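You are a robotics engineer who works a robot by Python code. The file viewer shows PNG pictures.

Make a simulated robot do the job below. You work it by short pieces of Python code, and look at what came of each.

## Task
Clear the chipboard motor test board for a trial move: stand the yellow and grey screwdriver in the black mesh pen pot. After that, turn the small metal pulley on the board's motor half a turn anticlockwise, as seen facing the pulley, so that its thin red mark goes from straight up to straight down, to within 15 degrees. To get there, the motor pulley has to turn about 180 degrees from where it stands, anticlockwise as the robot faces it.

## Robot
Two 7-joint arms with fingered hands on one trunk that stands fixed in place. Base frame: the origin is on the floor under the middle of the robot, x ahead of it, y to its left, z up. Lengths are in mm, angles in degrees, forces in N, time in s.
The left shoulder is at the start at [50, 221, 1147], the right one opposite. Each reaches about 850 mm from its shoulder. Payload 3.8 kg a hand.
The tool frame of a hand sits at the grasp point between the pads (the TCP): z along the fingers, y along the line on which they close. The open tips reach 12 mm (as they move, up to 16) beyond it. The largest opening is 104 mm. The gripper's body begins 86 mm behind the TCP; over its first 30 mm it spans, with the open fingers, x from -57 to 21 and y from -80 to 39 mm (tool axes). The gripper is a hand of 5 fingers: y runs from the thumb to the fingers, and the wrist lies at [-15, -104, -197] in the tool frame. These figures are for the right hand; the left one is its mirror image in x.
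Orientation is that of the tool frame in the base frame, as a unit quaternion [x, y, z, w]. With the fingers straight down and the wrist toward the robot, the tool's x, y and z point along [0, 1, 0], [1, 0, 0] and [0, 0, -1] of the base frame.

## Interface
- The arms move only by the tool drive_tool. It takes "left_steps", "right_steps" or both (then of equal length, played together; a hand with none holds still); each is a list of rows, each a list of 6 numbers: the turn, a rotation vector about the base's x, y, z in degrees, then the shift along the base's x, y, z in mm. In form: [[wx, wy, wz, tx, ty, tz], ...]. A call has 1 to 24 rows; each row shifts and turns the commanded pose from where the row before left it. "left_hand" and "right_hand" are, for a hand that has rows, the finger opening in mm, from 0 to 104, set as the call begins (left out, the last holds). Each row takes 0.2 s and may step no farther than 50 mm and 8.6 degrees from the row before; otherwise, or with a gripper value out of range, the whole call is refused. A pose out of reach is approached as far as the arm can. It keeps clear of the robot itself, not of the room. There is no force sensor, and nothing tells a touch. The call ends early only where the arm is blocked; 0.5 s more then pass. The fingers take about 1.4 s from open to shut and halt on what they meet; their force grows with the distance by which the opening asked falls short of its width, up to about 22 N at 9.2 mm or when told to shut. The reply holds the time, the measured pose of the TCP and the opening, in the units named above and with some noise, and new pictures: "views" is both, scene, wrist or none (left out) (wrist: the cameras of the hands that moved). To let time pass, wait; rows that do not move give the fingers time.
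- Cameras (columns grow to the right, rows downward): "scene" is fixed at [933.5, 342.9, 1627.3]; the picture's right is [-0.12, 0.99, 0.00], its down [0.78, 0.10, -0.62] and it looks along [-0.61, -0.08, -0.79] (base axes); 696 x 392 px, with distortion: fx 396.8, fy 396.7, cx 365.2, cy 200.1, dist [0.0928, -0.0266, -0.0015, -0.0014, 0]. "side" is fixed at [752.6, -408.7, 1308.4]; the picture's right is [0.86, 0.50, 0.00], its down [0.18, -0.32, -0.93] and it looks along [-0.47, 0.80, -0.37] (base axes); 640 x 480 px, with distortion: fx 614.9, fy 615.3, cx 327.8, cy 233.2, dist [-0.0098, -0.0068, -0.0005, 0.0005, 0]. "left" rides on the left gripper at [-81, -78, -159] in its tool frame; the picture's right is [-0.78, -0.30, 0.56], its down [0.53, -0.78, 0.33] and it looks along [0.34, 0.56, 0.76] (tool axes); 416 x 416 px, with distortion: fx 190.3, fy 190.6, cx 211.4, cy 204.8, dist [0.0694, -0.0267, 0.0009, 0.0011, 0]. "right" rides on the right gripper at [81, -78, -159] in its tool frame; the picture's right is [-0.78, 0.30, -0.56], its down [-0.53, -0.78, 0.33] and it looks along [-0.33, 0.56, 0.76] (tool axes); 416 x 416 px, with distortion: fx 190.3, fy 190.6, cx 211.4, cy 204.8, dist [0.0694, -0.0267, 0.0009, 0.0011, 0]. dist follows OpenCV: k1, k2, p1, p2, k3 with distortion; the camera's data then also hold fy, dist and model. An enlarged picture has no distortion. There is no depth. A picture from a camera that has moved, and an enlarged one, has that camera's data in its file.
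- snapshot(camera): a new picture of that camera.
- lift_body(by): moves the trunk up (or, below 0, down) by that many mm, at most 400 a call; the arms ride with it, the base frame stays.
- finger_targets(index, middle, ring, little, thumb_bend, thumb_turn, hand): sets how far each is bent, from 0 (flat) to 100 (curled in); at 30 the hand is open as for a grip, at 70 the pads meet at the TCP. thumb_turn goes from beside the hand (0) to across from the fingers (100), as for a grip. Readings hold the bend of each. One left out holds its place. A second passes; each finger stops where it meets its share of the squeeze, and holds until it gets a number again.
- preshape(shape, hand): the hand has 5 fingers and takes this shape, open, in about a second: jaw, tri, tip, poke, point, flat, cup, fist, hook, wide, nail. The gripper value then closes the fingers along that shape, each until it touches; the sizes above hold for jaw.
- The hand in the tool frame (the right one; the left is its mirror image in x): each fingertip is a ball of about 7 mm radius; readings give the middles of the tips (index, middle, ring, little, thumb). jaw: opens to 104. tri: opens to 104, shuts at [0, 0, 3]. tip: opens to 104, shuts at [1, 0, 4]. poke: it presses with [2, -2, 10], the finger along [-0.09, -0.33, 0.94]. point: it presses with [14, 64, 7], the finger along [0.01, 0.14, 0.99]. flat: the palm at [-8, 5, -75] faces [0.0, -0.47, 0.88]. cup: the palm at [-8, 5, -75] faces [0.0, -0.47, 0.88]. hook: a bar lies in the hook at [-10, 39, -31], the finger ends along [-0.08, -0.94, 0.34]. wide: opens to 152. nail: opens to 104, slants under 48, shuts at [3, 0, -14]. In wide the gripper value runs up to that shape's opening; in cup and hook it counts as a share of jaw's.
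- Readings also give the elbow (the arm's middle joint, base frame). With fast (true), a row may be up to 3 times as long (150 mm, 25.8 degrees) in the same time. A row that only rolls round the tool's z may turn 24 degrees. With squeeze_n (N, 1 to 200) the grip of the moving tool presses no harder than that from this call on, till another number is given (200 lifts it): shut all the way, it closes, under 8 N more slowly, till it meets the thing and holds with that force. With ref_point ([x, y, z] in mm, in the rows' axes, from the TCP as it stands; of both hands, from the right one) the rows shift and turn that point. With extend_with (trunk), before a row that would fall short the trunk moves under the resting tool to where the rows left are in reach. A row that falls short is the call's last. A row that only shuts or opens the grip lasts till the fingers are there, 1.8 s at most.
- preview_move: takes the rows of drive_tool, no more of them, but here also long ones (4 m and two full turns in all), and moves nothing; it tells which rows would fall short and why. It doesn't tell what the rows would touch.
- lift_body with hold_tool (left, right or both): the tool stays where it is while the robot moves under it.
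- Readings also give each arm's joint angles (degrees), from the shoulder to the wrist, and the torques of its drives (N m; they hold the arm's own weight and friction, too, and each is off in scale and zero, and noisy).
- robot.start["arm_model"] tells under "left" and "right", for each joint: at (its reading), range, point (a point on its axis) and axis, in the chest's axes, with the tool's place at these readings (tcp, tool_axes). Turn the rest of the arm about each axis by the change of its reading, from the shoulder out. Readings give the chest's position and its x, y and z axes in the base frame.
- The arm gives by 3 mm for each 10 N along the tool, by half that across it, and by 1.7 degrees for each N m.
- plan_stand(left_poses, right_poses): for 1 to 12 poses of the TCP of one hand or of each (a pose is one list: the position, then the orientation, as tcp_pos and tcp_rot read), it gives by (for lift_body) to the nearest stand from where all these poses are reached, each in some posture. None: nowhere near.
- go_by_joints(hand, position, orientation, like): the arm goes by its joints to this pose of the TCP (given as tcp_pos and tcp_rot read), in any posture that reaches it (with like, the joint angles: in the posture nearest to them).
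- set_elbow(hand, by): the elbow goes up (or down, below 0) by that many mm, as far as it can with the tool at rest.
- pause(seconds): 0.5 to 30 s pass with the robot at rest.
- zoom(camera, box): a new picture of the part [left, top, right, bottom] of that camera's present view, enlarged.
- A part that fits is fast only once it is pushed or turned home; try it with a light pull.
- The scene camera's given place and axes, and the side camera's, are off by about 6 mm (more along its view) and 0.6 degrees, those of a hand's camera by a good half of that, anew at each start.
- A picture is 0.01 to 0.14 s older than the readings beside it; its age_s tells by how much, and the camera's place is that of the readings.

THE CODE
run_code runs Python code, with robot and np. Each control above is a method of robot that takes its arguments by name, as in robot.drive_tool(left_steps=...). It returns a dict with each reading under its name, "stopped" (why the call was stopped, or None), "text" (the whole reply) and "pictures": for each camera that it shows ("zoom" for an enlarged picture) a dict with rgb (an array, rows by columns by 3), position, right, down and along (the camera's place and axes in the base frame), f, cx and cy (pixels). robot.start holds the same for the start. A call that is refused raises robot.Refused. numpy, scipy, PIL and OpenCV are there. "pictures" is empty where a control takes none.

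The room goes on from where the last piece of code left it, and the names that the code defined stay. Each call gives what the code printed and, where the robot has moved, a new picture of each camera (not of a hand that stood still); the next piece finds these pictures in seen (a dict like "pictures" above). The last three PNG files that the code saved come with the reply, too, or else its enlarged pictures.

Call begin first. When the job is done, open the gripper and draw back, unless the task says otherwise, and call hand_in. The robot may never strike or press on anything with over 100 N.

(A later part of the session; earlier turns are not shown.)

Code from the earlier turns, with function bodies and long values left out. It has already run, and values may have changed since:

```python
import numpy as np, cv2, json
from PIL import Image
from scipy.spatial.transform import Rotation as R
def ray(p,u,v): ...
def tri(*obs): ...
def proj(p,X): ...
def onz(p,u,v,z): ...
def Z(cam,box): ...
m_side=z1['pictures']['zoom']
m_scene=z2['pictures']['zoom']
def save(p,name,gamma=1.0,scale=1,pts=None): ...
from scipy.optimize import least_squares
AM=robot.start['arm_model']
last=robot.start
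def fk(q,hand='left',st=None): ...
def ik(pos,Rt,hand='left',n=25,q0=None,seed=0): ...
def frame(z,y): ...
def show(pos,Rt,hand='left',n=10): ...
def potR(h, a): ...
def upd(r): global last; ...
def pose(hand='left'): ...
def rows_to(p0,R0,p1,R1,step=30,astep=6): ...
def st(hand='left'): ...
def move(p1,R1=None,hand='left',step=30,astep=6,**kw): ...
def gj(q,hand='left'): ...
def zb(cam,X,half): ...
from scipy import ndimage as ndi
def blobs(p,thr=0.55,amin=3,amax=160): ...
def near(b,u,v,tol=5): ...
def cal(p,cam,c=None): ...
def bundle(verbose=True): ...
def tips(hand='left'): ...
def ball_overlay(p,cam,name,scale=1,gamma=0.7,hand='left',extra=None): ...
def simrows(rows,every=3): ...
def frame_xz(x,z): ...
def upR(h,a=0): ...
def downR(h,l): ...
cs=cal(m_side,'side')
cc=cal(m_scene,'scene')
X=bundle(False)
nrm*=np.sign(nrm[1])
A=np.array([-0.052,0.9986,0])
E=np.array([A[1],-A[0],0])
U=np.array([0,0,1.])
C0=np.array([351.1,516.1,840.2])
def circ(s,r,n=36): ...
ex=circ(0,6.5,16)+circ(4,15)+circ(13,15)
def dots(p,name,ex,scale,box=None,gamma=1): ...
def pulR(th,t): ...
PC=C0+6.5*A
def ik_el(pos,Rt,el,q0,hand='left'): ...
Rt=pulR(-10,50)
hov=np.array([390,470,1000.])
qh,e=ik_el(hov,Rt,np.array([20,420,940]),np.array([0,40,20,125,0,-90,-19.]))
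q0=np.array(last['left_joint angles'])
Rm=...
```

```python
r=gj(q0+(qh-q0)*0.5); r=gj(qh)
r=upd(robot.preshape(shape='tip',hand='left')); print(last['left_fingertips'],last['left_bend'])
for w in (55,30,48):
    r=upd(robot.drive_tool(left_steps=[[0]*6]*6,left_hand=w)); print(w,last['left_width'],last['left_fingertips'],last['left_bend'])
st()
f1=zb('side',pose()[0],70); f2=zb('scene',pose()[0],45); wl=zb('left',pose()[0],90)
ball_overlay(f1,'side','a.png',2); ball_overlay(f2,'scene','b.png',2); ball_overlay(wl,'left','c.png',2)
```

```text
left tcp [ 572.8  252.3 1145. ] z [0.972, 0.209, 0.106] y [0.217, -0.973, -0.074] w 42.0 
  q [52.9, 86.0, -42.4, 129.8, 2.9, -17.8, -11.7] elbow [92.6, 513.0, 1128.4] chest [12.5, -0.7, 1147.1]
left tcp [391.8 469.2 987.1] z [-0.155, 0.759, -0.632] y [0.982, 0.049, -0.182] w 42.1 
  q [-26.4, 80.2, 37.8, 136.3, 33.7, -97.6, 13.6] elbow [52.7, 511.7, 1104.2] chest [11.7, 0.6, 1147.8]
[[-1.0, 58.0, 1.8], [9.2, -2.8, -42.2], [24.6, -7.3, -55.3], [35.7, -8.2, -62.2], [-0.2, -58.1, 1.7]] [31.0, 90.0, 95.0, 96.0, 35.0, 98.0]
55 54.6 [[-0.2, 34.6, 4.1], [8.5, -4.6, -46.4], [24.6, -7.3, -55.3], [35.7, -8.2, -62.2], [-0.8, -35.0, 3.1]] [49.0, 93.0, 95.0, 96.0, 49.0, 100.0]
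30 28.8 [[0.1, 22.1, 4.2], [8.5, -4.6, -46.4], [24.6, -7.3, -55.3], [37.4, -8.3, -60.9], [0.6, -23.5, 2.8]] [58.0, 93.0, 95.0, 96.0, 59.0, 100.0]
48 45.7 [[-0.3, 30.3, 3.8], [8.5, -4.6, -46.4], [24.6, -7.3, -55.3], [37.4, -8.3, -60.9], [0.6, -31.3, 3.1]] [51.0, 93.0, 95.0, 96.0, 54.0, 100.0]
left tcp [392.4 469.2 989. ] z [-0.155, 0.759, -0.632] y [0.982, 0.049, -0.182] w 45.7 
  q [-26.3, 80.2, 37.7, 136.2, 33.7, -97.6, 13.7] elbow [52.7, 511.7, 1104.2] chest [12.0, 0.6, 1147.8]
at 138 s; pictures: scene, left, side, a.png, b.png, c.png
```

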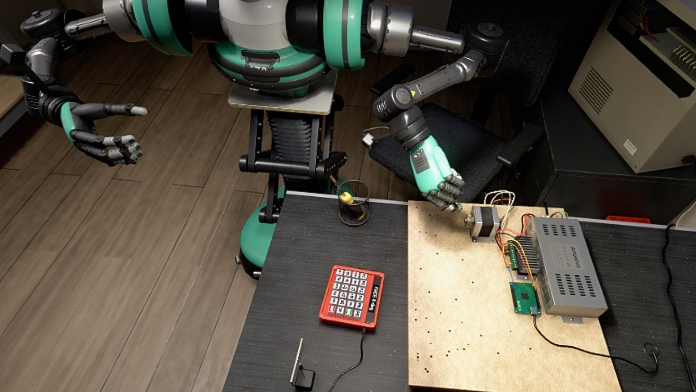

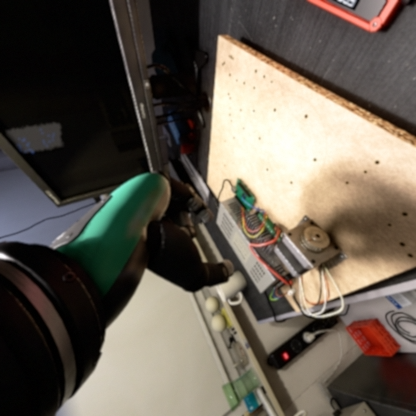

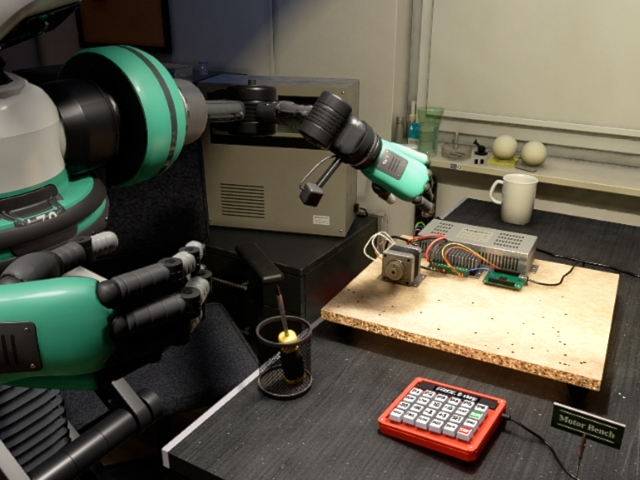

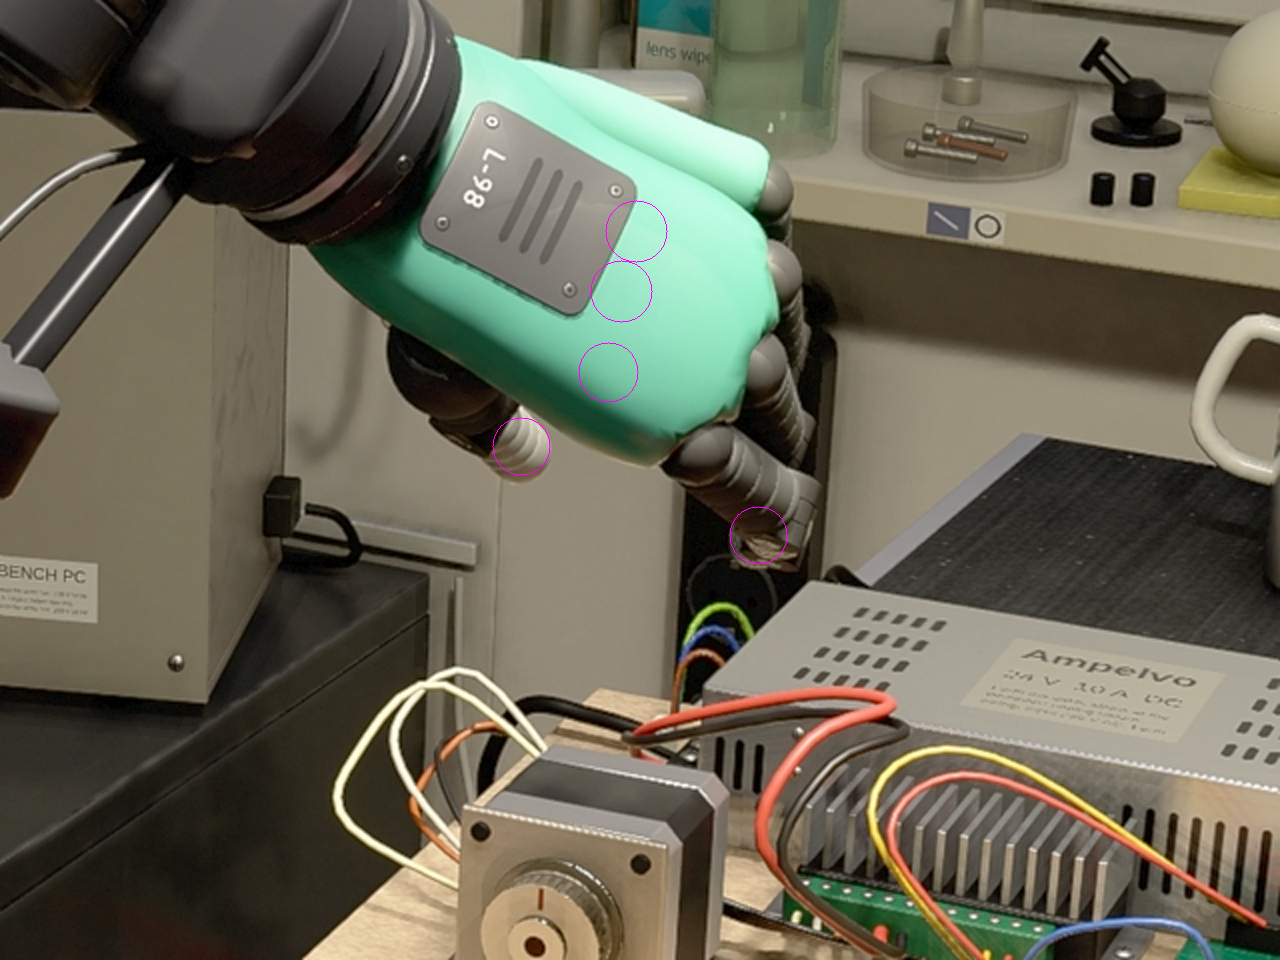

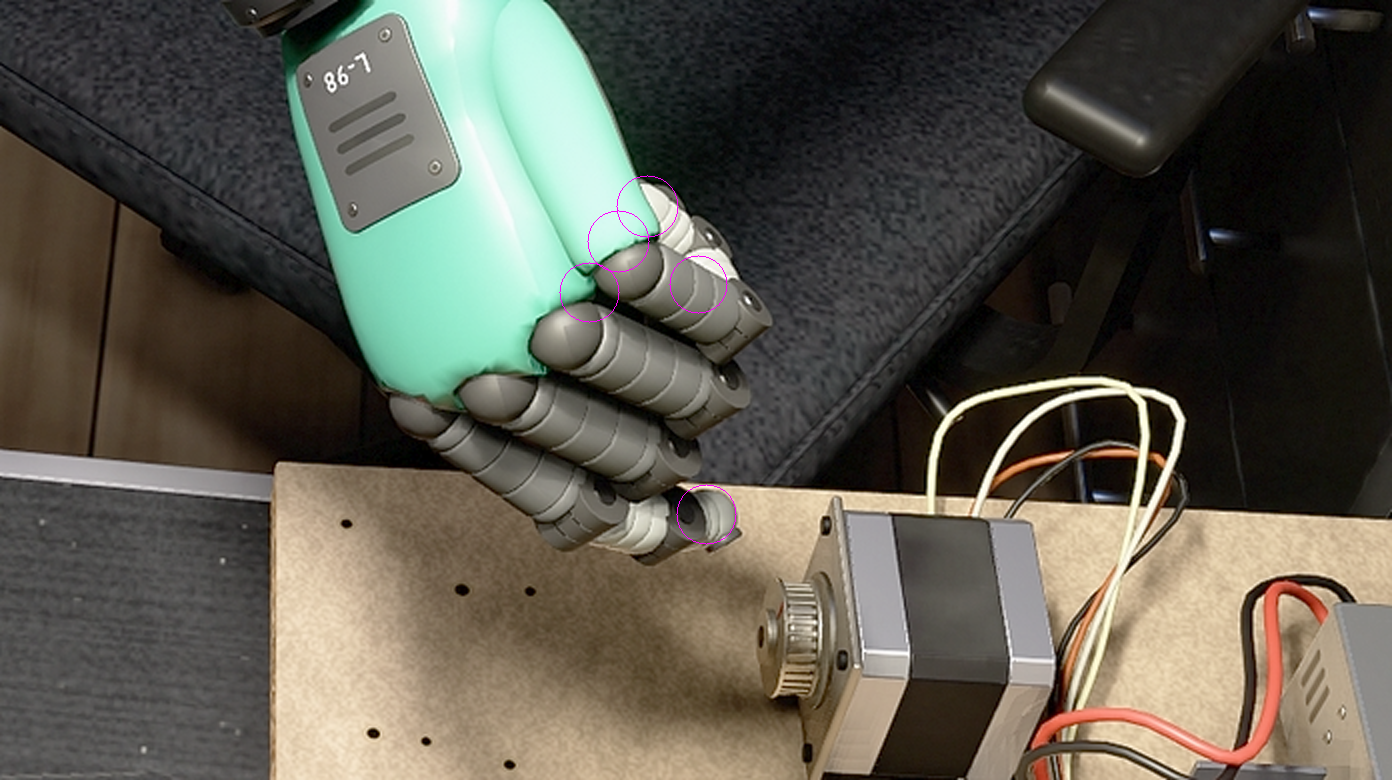

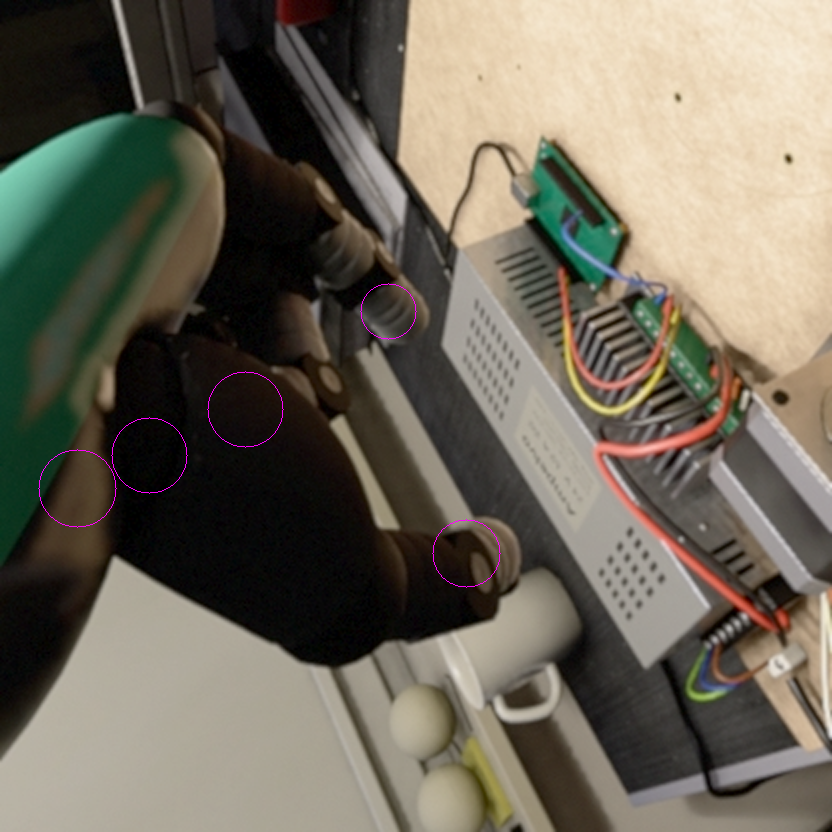

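```python
TT=50
def pulP(th,back=0,off=np.zeros(3)):
    Rt=pulR(th,TT); return PC+off-(3.5+back)*Rt[:,2],Rt
pp,Rt=pulP(-30,70); p0,R0=pose(); print(robot.preview_move(left_steps=rows_to(p0,R0,pp,Rt,15,3))['text'])
move(pp,Rt,step=15,astep=3,left_hand=50)
pp,Rt=pulP(-30,28); move(pp,Rt,step=8)
p0,R0=pose()
def arc(p,Rm,cen,deg,n):
    rows=[]; dR=R.from_rotvec(-A*np.radians(deg/n))
    for i in range(n):
        p2=cen+dR.apply(p-cen); rows.append(list(np.r_[dR.as_rotvec(degrees=True),p2-p])); p=p2
    return rows
pp,Rt=pulP(-30,0)
print(robot.preview_move(left_steps=rows_to(p0,R0,pp,Rt,15,3)+arc(pp,Rt,PC,60,12))['text'])
def look3(tag=''):
    global f1,f2,wl
    f1=zb('side',PC+[0,-8,8],40); f2=zb('scene',PC+[0,-8,8],33); wl=zb('left',PC,50)
    ex=circ(3.3,16.5)+circ(13,16.5)+[PC]
    ball_overlay(f1,'side','a.png',2,extra=ex); ball_overlay(f2,'scene','b.png',2,extra=ex); ball_overlay(wl,'left','c.png',2,gamma=0.55,extra=ex)
look3()
```

```text
every row is in reach
left fingertips at the last pose, as now bent (base frame): [[402.0, 472.0, 862.0], [393.0, 438.0, 914.0], [399.0, 443.0, 930.0], [404.0, 446.0, 942.0], [348.0, 468.0, 893.0]]
left tcp [376.9 467.4 880.9] z [-0.363, 0.75, -0.554] y [0.865, 0.05, -0.498] w 49.1 
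  q [-35.8, 99.9, 24.9, 125.1, 45.8, -88.6, 23.9] elbow [114.4, 506.3, 1168.9] chest [12.2, 0.6, 1147.8]
left tcp [361.1 498.7 856.7] z [-0.362, 0.748, -0.556] y [0.864, 0.045, -0.502] w 49.1 
  q [-34.0, 88.4, 22.1, 124.3, 37.1, -87.7, 16.0] elbow [75.8, 511.6, 1122.7] chest [11.9, 0.7, 1147.8]
every row is in reach
left fingertips at the last pose, as now bent (base frame): [[379.0, 525.0, 855.0], [329.0, 489.0, 872.0], [318.0, 493.0, 885.0], [310.0, 496.0, 896.0], [322.0, 522.0, 823.0]]
at 142 s; pictures: scene, left, side, a.png, b.png, c.png
```

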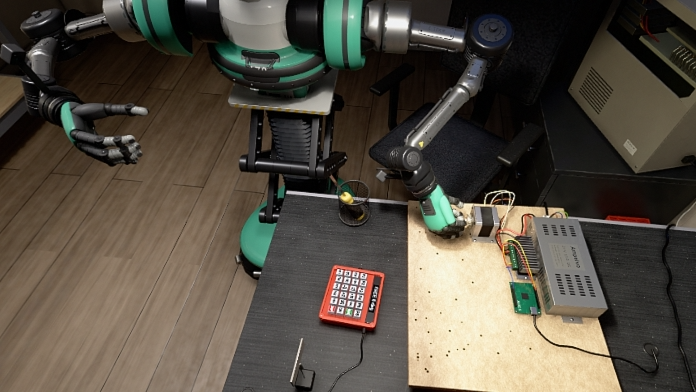

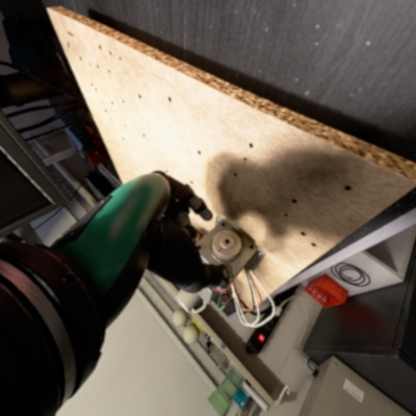

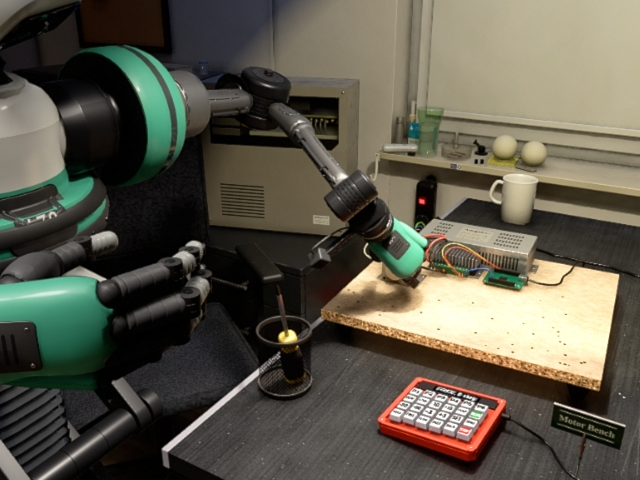

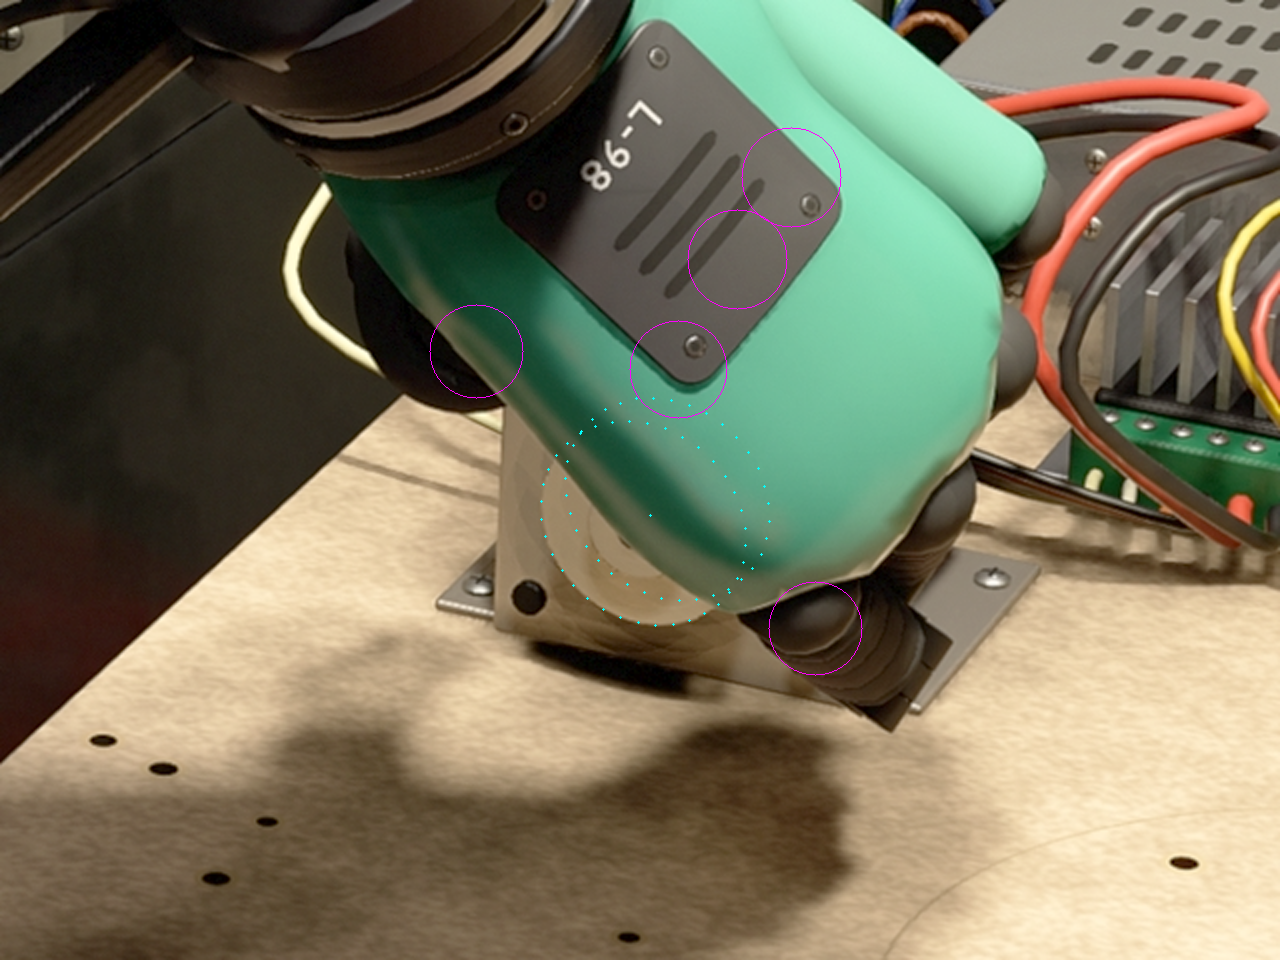

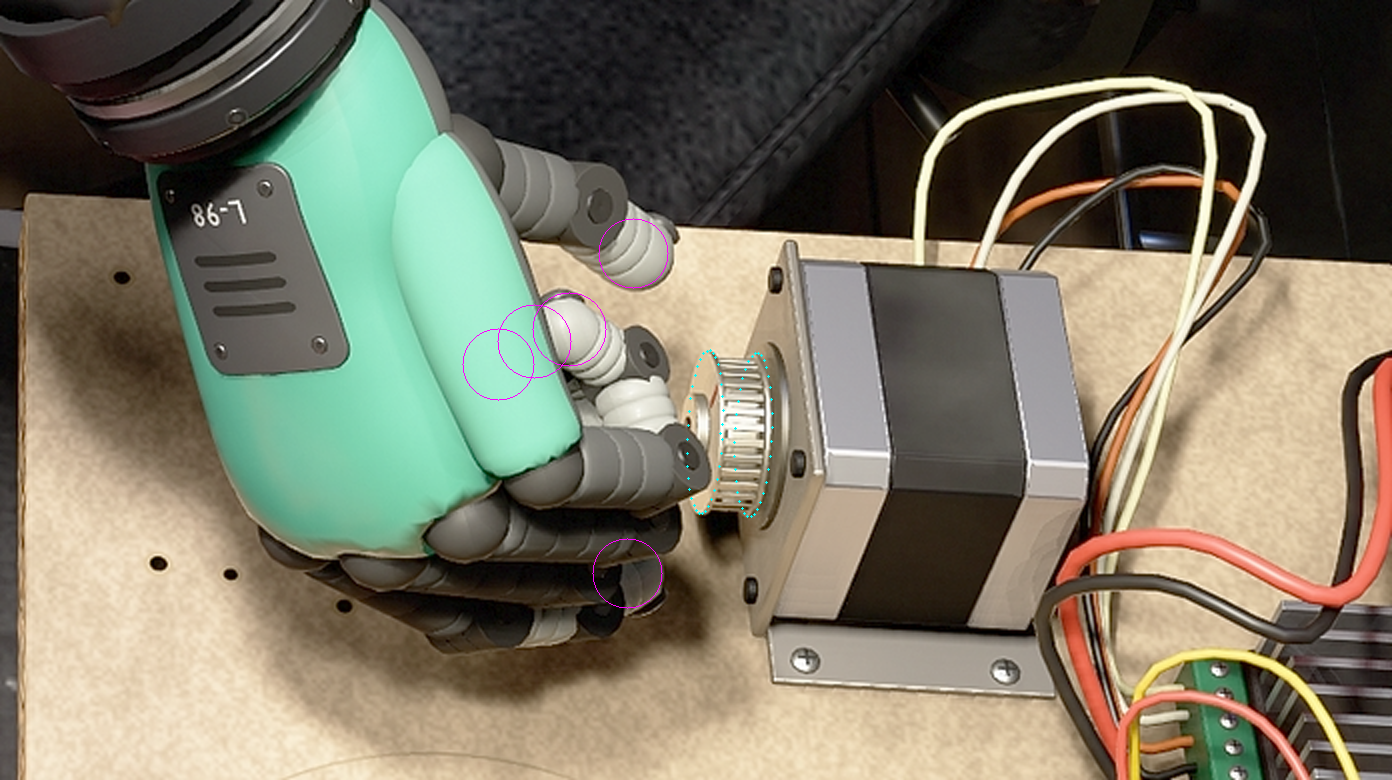

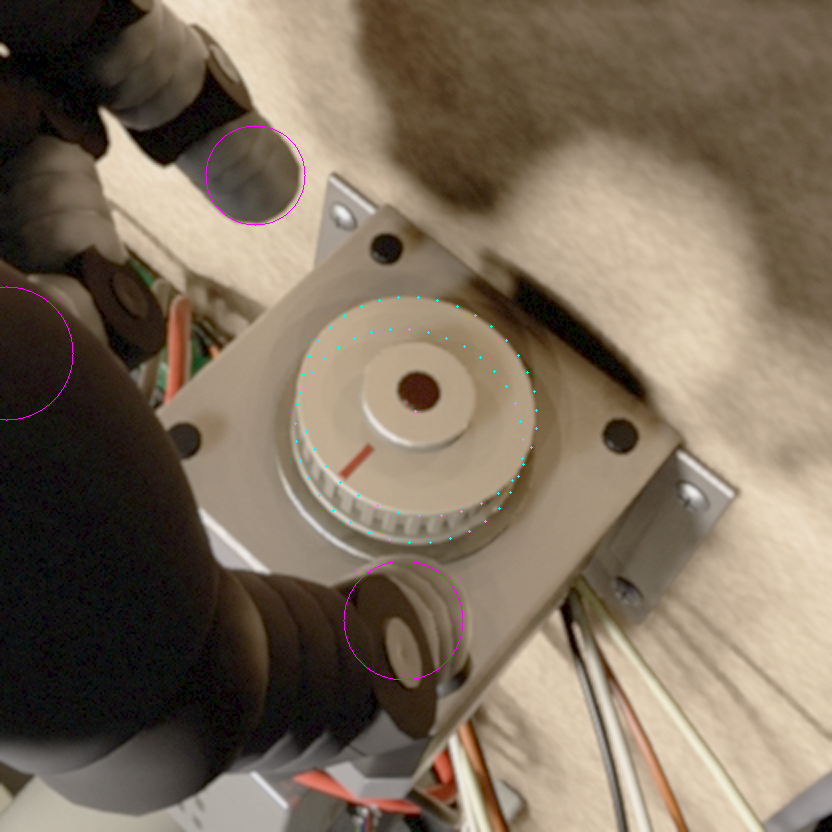

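```python
TT=55
pp,Rt=pulP(-32,0)
move(pp-20*A+[0,0,4],Rt,step=5,astep=2,left_hand=45)
move(pp-2*A,Rt,step=4)
def rel(): 
    T=tips(); return [np.round([(T[i]-C0)@E,(T[i]-C0)@A,(T[i]-C0)@U],1).tolist() for i in (0,4)]
print(rel()); look3()
```

```text
left tcp [351.9 501.2 844.2] z [-0.342, 0.801, -0.492] y [0.849, 0.039, -0.527] w 45.0 
  q [-36.3, 90.7, 19.3, 125.0, 33.2, -87.5, 17.2] elbow [80.7, 512.9, 1130.3] chest [11.8, 0.8, 1147.8]
left tcp [353.3 517.4 843.6] z [-0.349, 0.802, -0.484] y [0.843, 0.044, -0.536] w 44.9 
  q [-36.3, 88.8, 19.5, 122.8, 32.0, -86.3, 14.3] elbow [72.4, 513.8, 1124.9] chest [12.3, 1.5, 1150.3]
[[26.4, 4.4, -14.6], [-23.7, 3.3, 17.5]]
at 145 s; pictures: scene, left, side, a.png, b.png, c.png
```

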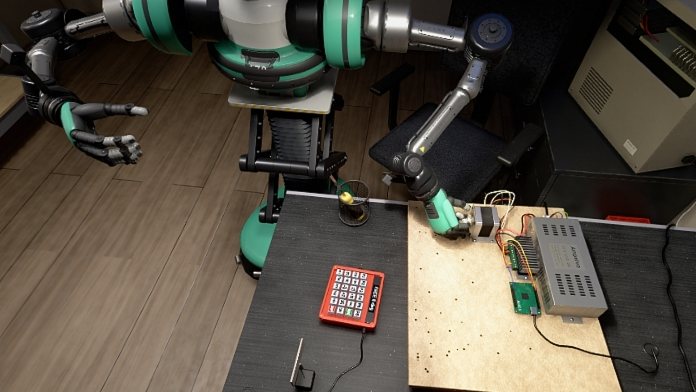

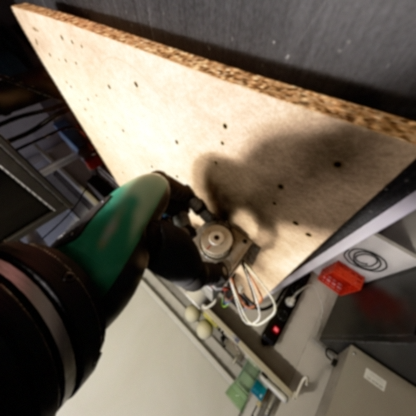

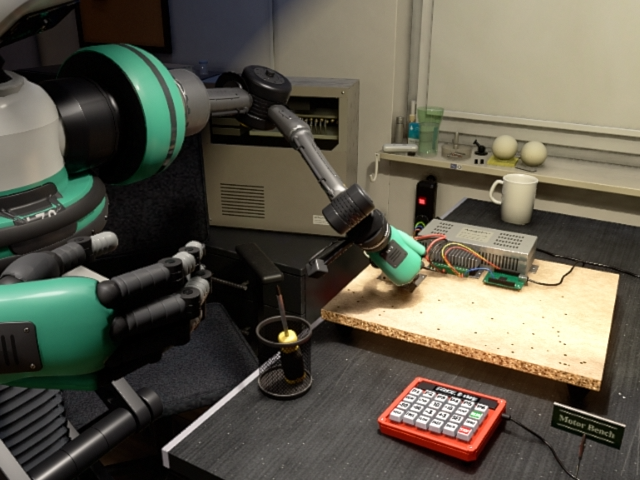

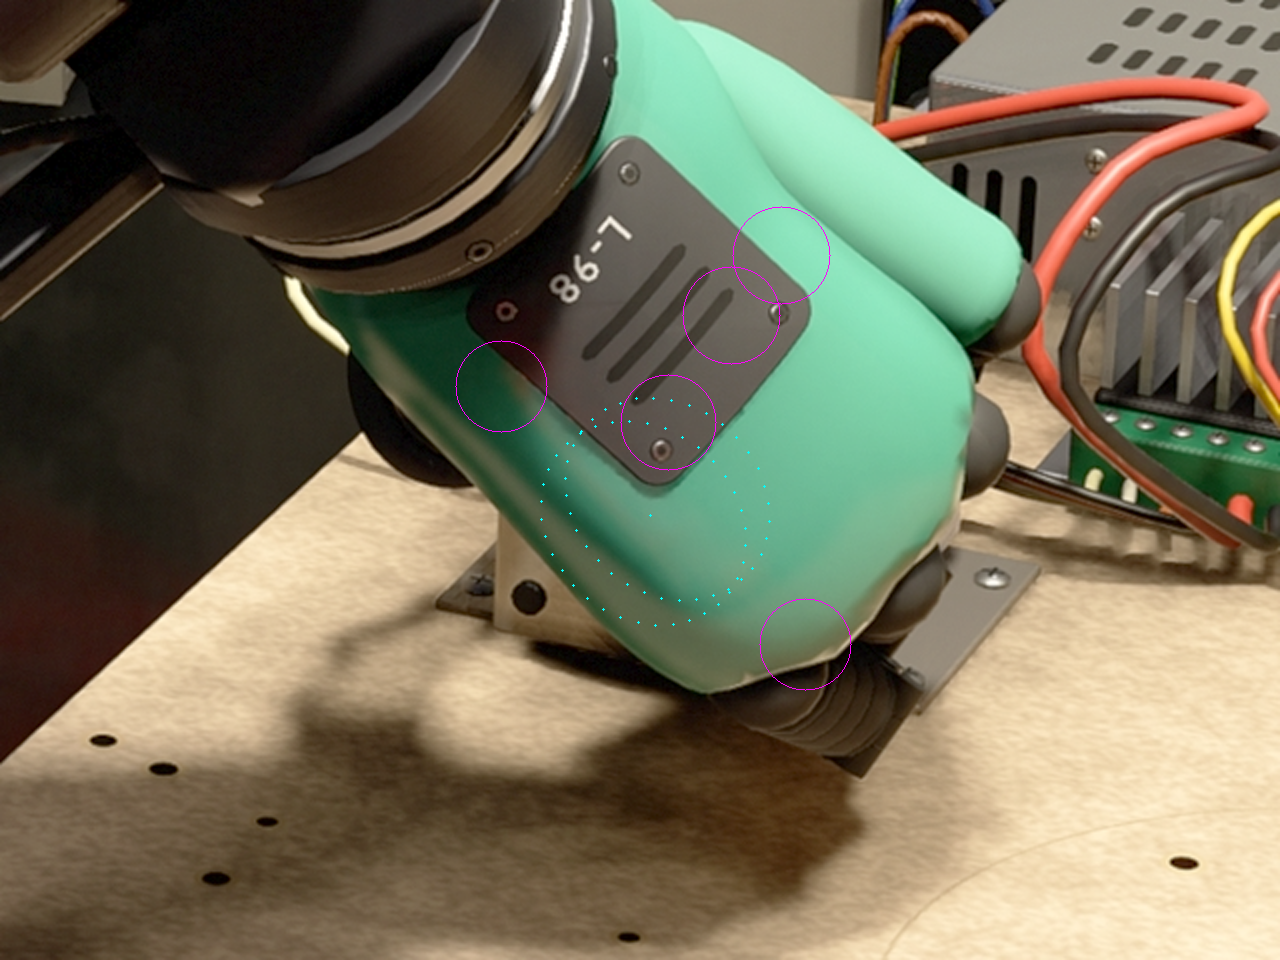

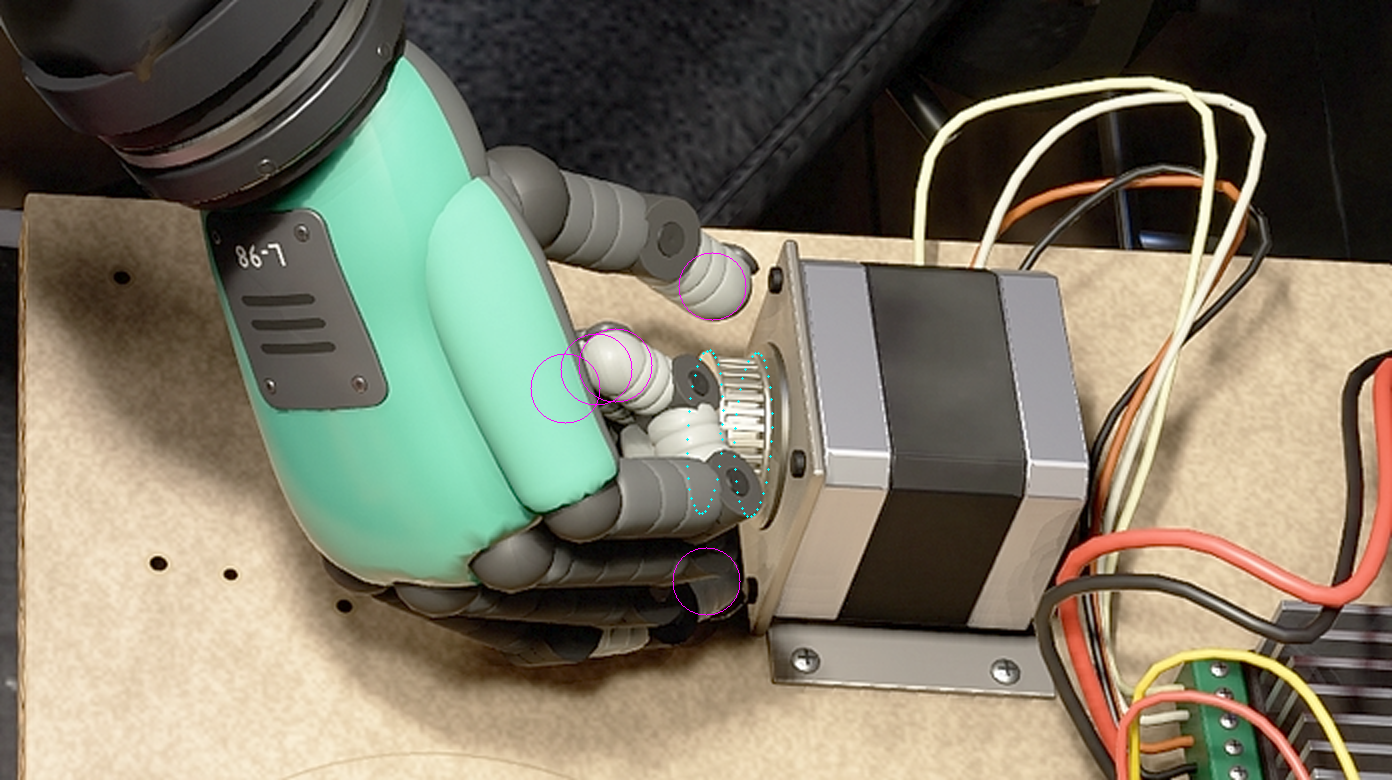

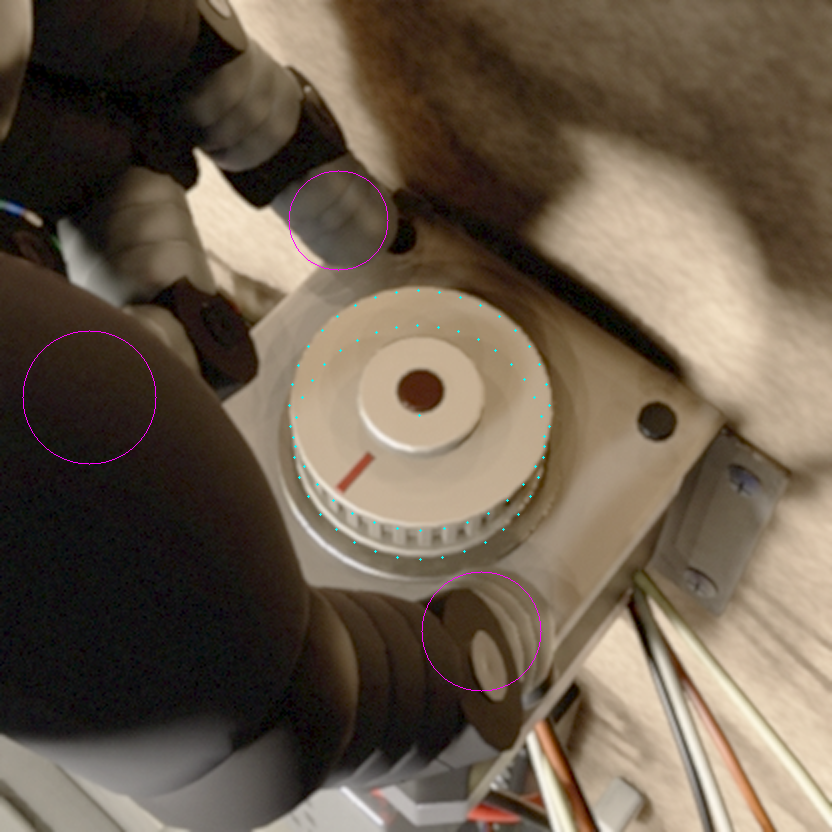

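```python
r=upd(robot.drive_tool(left_steps=[[0,0,0,*(-1.3*E+2.3*A-1.2*U)]])); print(rel())
r=upd(robot.drive_tool(left_steps=[[0]*6]*7,left_hand=0,squeeze_n=10)); print('w',last['left_width'],rel(),last['left_bend'])
def stroke(deg,n):
    p,Rm=pose(); cen=p+3.5*Rm[:,2]
    r=upd(robot.drive_tool(left_steps=arc(p,Rm,cen,deg,n))); print('w',last['left_width'],rel(),'th',np.degrees(np.arcsin(pose()[1][2,1])).round(1),last['left_joint angles'],last['left_elbow'])
def onplane(p,u,v,s):
    o,d=ray(p,u,v); X=o+d*((C0+s*A-o)@A)/(d@A); return np.array([(X-C0)@E,(X-C0)@U])
def mark(p):
    im=p['rgb'].astype(float); red=(im[...,0]>1.55*im[...,1])&(im[...,0]>1.7*im[...,2])&(im[...,0]>15)
    l,n=ndi.label(red); cen=None; mk=None
    for i in range(1,n+1):
        vv,uu=np.nonzero(l==i)
        if len(uu)<10: continue
        q0=onplane(p,uu.mean(),vv.mean(),0); q1=onplane(p,uu.mean(),vv.mean(),3.3)
        if np.linalg.norm(q0)<5: cen=q0
        elif 7<np.linalg.norm(q1)<17: mk=q1
    if mk is None: return None
    d=mk-(cen if cen is not None else 0); return round(float(np.degrees(np.arctan2(-d[0],d[1]))%360),1),cen
print('before',mark(cal(wl,'left')),mark(cal(m_side,'side')))
stroke(20,6); look3(); print('mark',mark(cal(wl,'left')))
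kp=Z('scene',[340,262,410,332]); Image.fromarray(np.rot90(kp['rgb'])).save('a.png')
```

```text
[[25.8, 5.5, -15.4], [-25.4, 5.1, 17.8]]
w 27.9 [[18.6, 6.1, -10.9], [-17.4, 4.4, 11.3]] [59.0, 99.0, 100.0, 100.0, 59.0, 100.0]
before (85.7, array([ 0.1, -0.4])) (1.0, array([ 0.2, -0.1]))
w 25.5 [[21.2, 6.5, -4.4], [-20.8, 4.9, 5.6]] th -12.0 [-43.2, 68.9, 25.8, 130.6, 5.7, -80.3, 19.2] [-5.5, 499.2, 1063.7]
mark (52.1, array([-0.9,  0.2]))
at 149 s; pictures: scene, left, side, b.png, c.png, a.png
```

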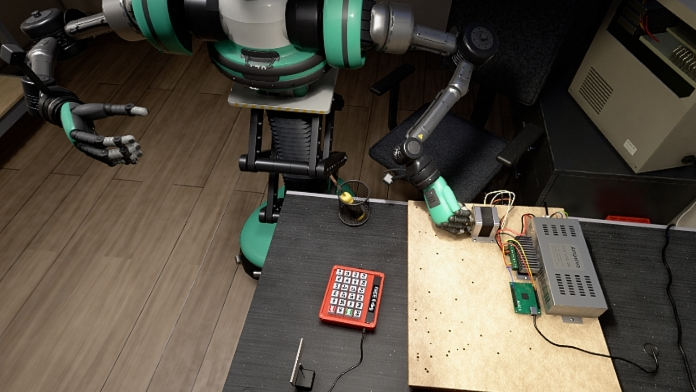

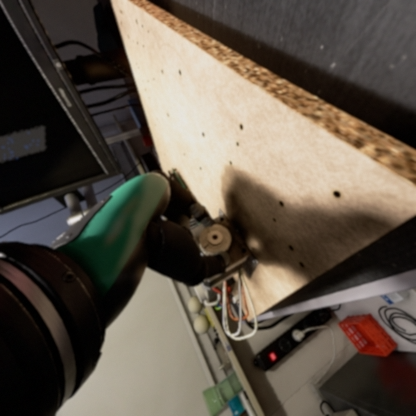

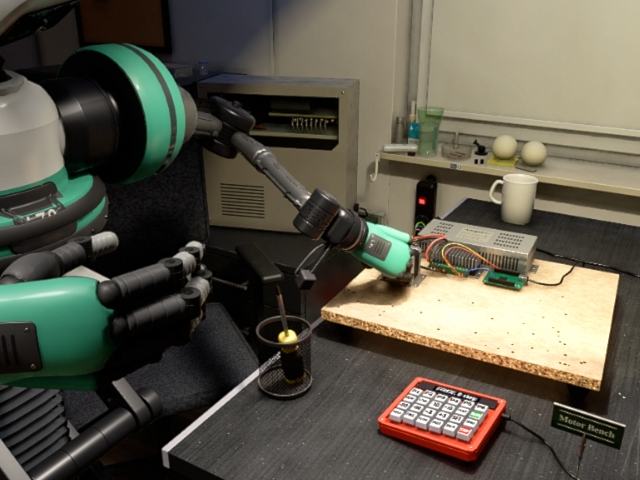

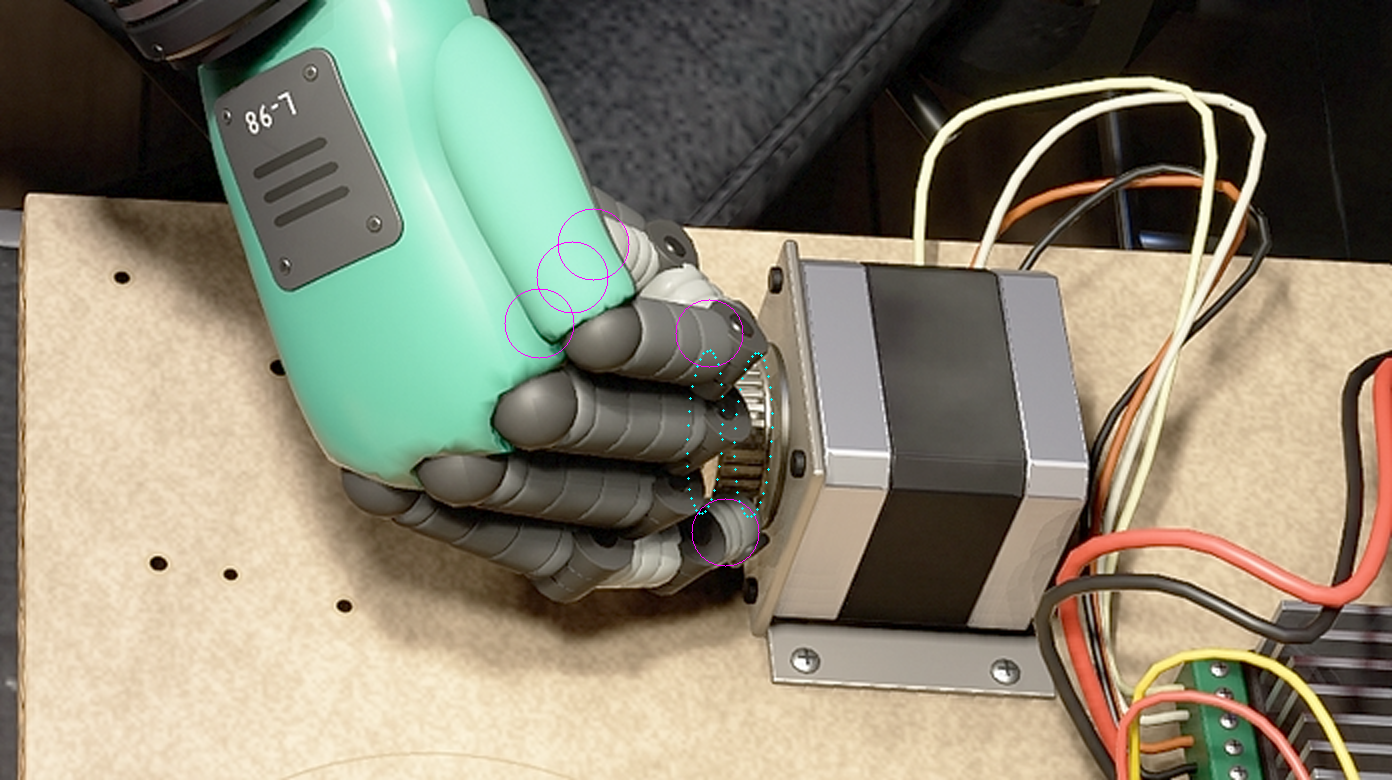

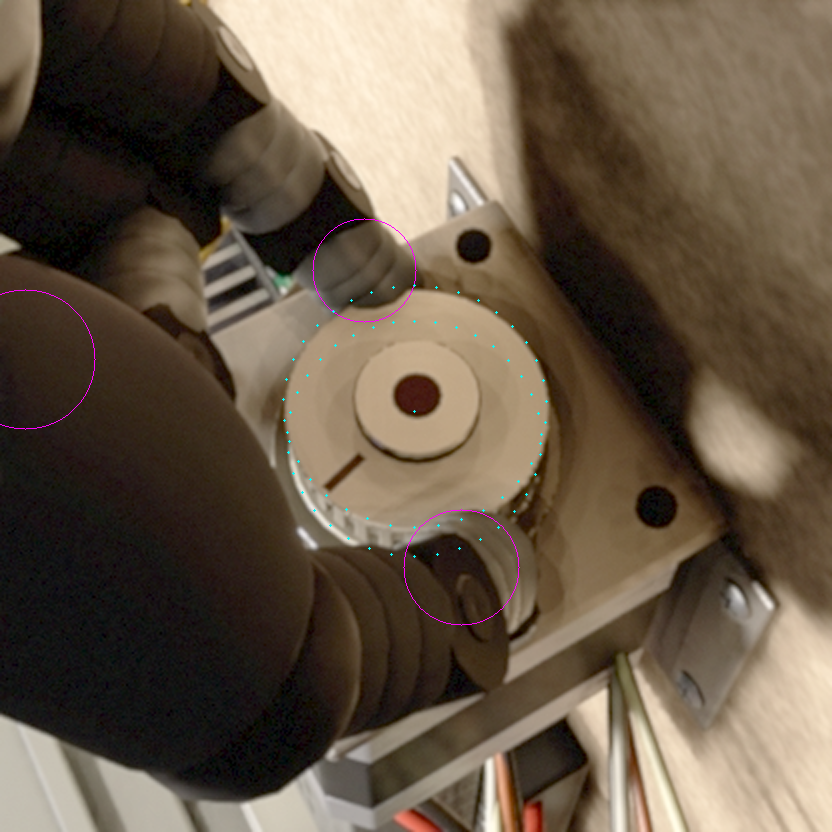

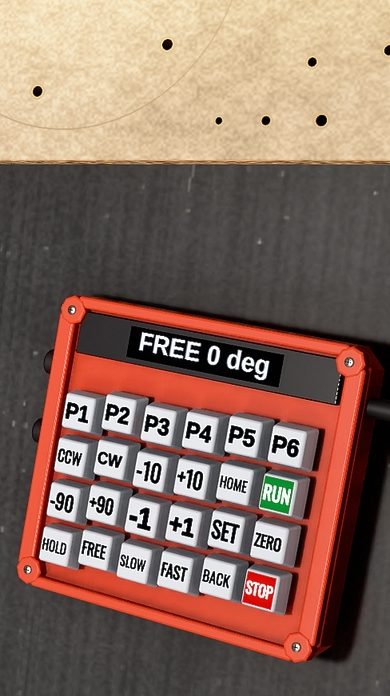

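```python
def mark(p):
    im=p['rgb'].astype(float); g=ndi.gaussian_filter(im[...,1],0.6)
    # shaft end: dark spot near the modelled centre
    u0,v0=proj(p,C0)[0]; rr=5.5*p['f']/((C0-p['position'])@p['along'])
    vv,uu=np.mgrid[:g.shape[0],:g.shape[1]]; m=np.hypot(uu-u0,vv-v0)<rr
    dk=m&(g<0.5*np.percentile(g[m],80)); cen=onplane(p,uu[dk].mean(),vv[dk].mean(),0) if dk.sum()>5 else np.zeros(2)
    an=np.arange(0,360,1.0); prof=[]
    for a in np.radians(an):
        pts=[C0+3.3*A+(cen[0]-r*np.sin(a))*E+(cen[1]+r*np.cos(a))*U for r in np.arange(10.5,14.6,0.5)]
        uv=proj(p,pts); prof.append(ndi.map_coordinates(g,[uv[:,1],uv[:,0]],order=1).mean())
    prof=np.array(prof); c=np.minimum(np.roll(prof,8),np.roll(prof,-8))-prof; i=int(c.argmax())
    idx=np.arange(i-6,i+7); w=np.clip(np.minimum(prof[(i-9)%360],prof[(i+9)%360])-prof[idx%360],0,None)
    return round(float((idx*w).sum()/w.sum()),1),'contrast',round(float(c[i]/(c[i]+prof[i])),2),'cen',cen
print('start',mark(cal(m_side,'side')),'now',mark(cal(wl,'left')))
stroke(20,6); look3(); print('mark',mark(cal(wl,'left')))
p,Rm=pose(); cam=p+Rm@[-81,-78,-159]; print('cam',cam)
save(zb('side',cam,70),'a.png',0.6,2); save(zb('scene',cam,45),'b.png',0.6,2)
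```

```text
start (1.1, 'contrast', 0.76, 'cen', array([ 0.2, -0.1])) now (14.7, 'contrast', 0.89, 'cen', array([-0.9,  0.2]))
w 26.3 [[21.8, 7.2, 2.6], [-19.8, 5.5, -2.8]] th 8.0 [-49.2, 57.3, 25.1, 133.7, -19.4, -69.8, 34.9] [-59.9, 472.8, 1039.5]
mark (33.4, 'contrast', 0.94, 'cen', array([-0.4, -0.5]))
cam [280.3 339.1 856.3]
at 151 s; pictures: scene, left, side, c.png, a.png, b.png
```

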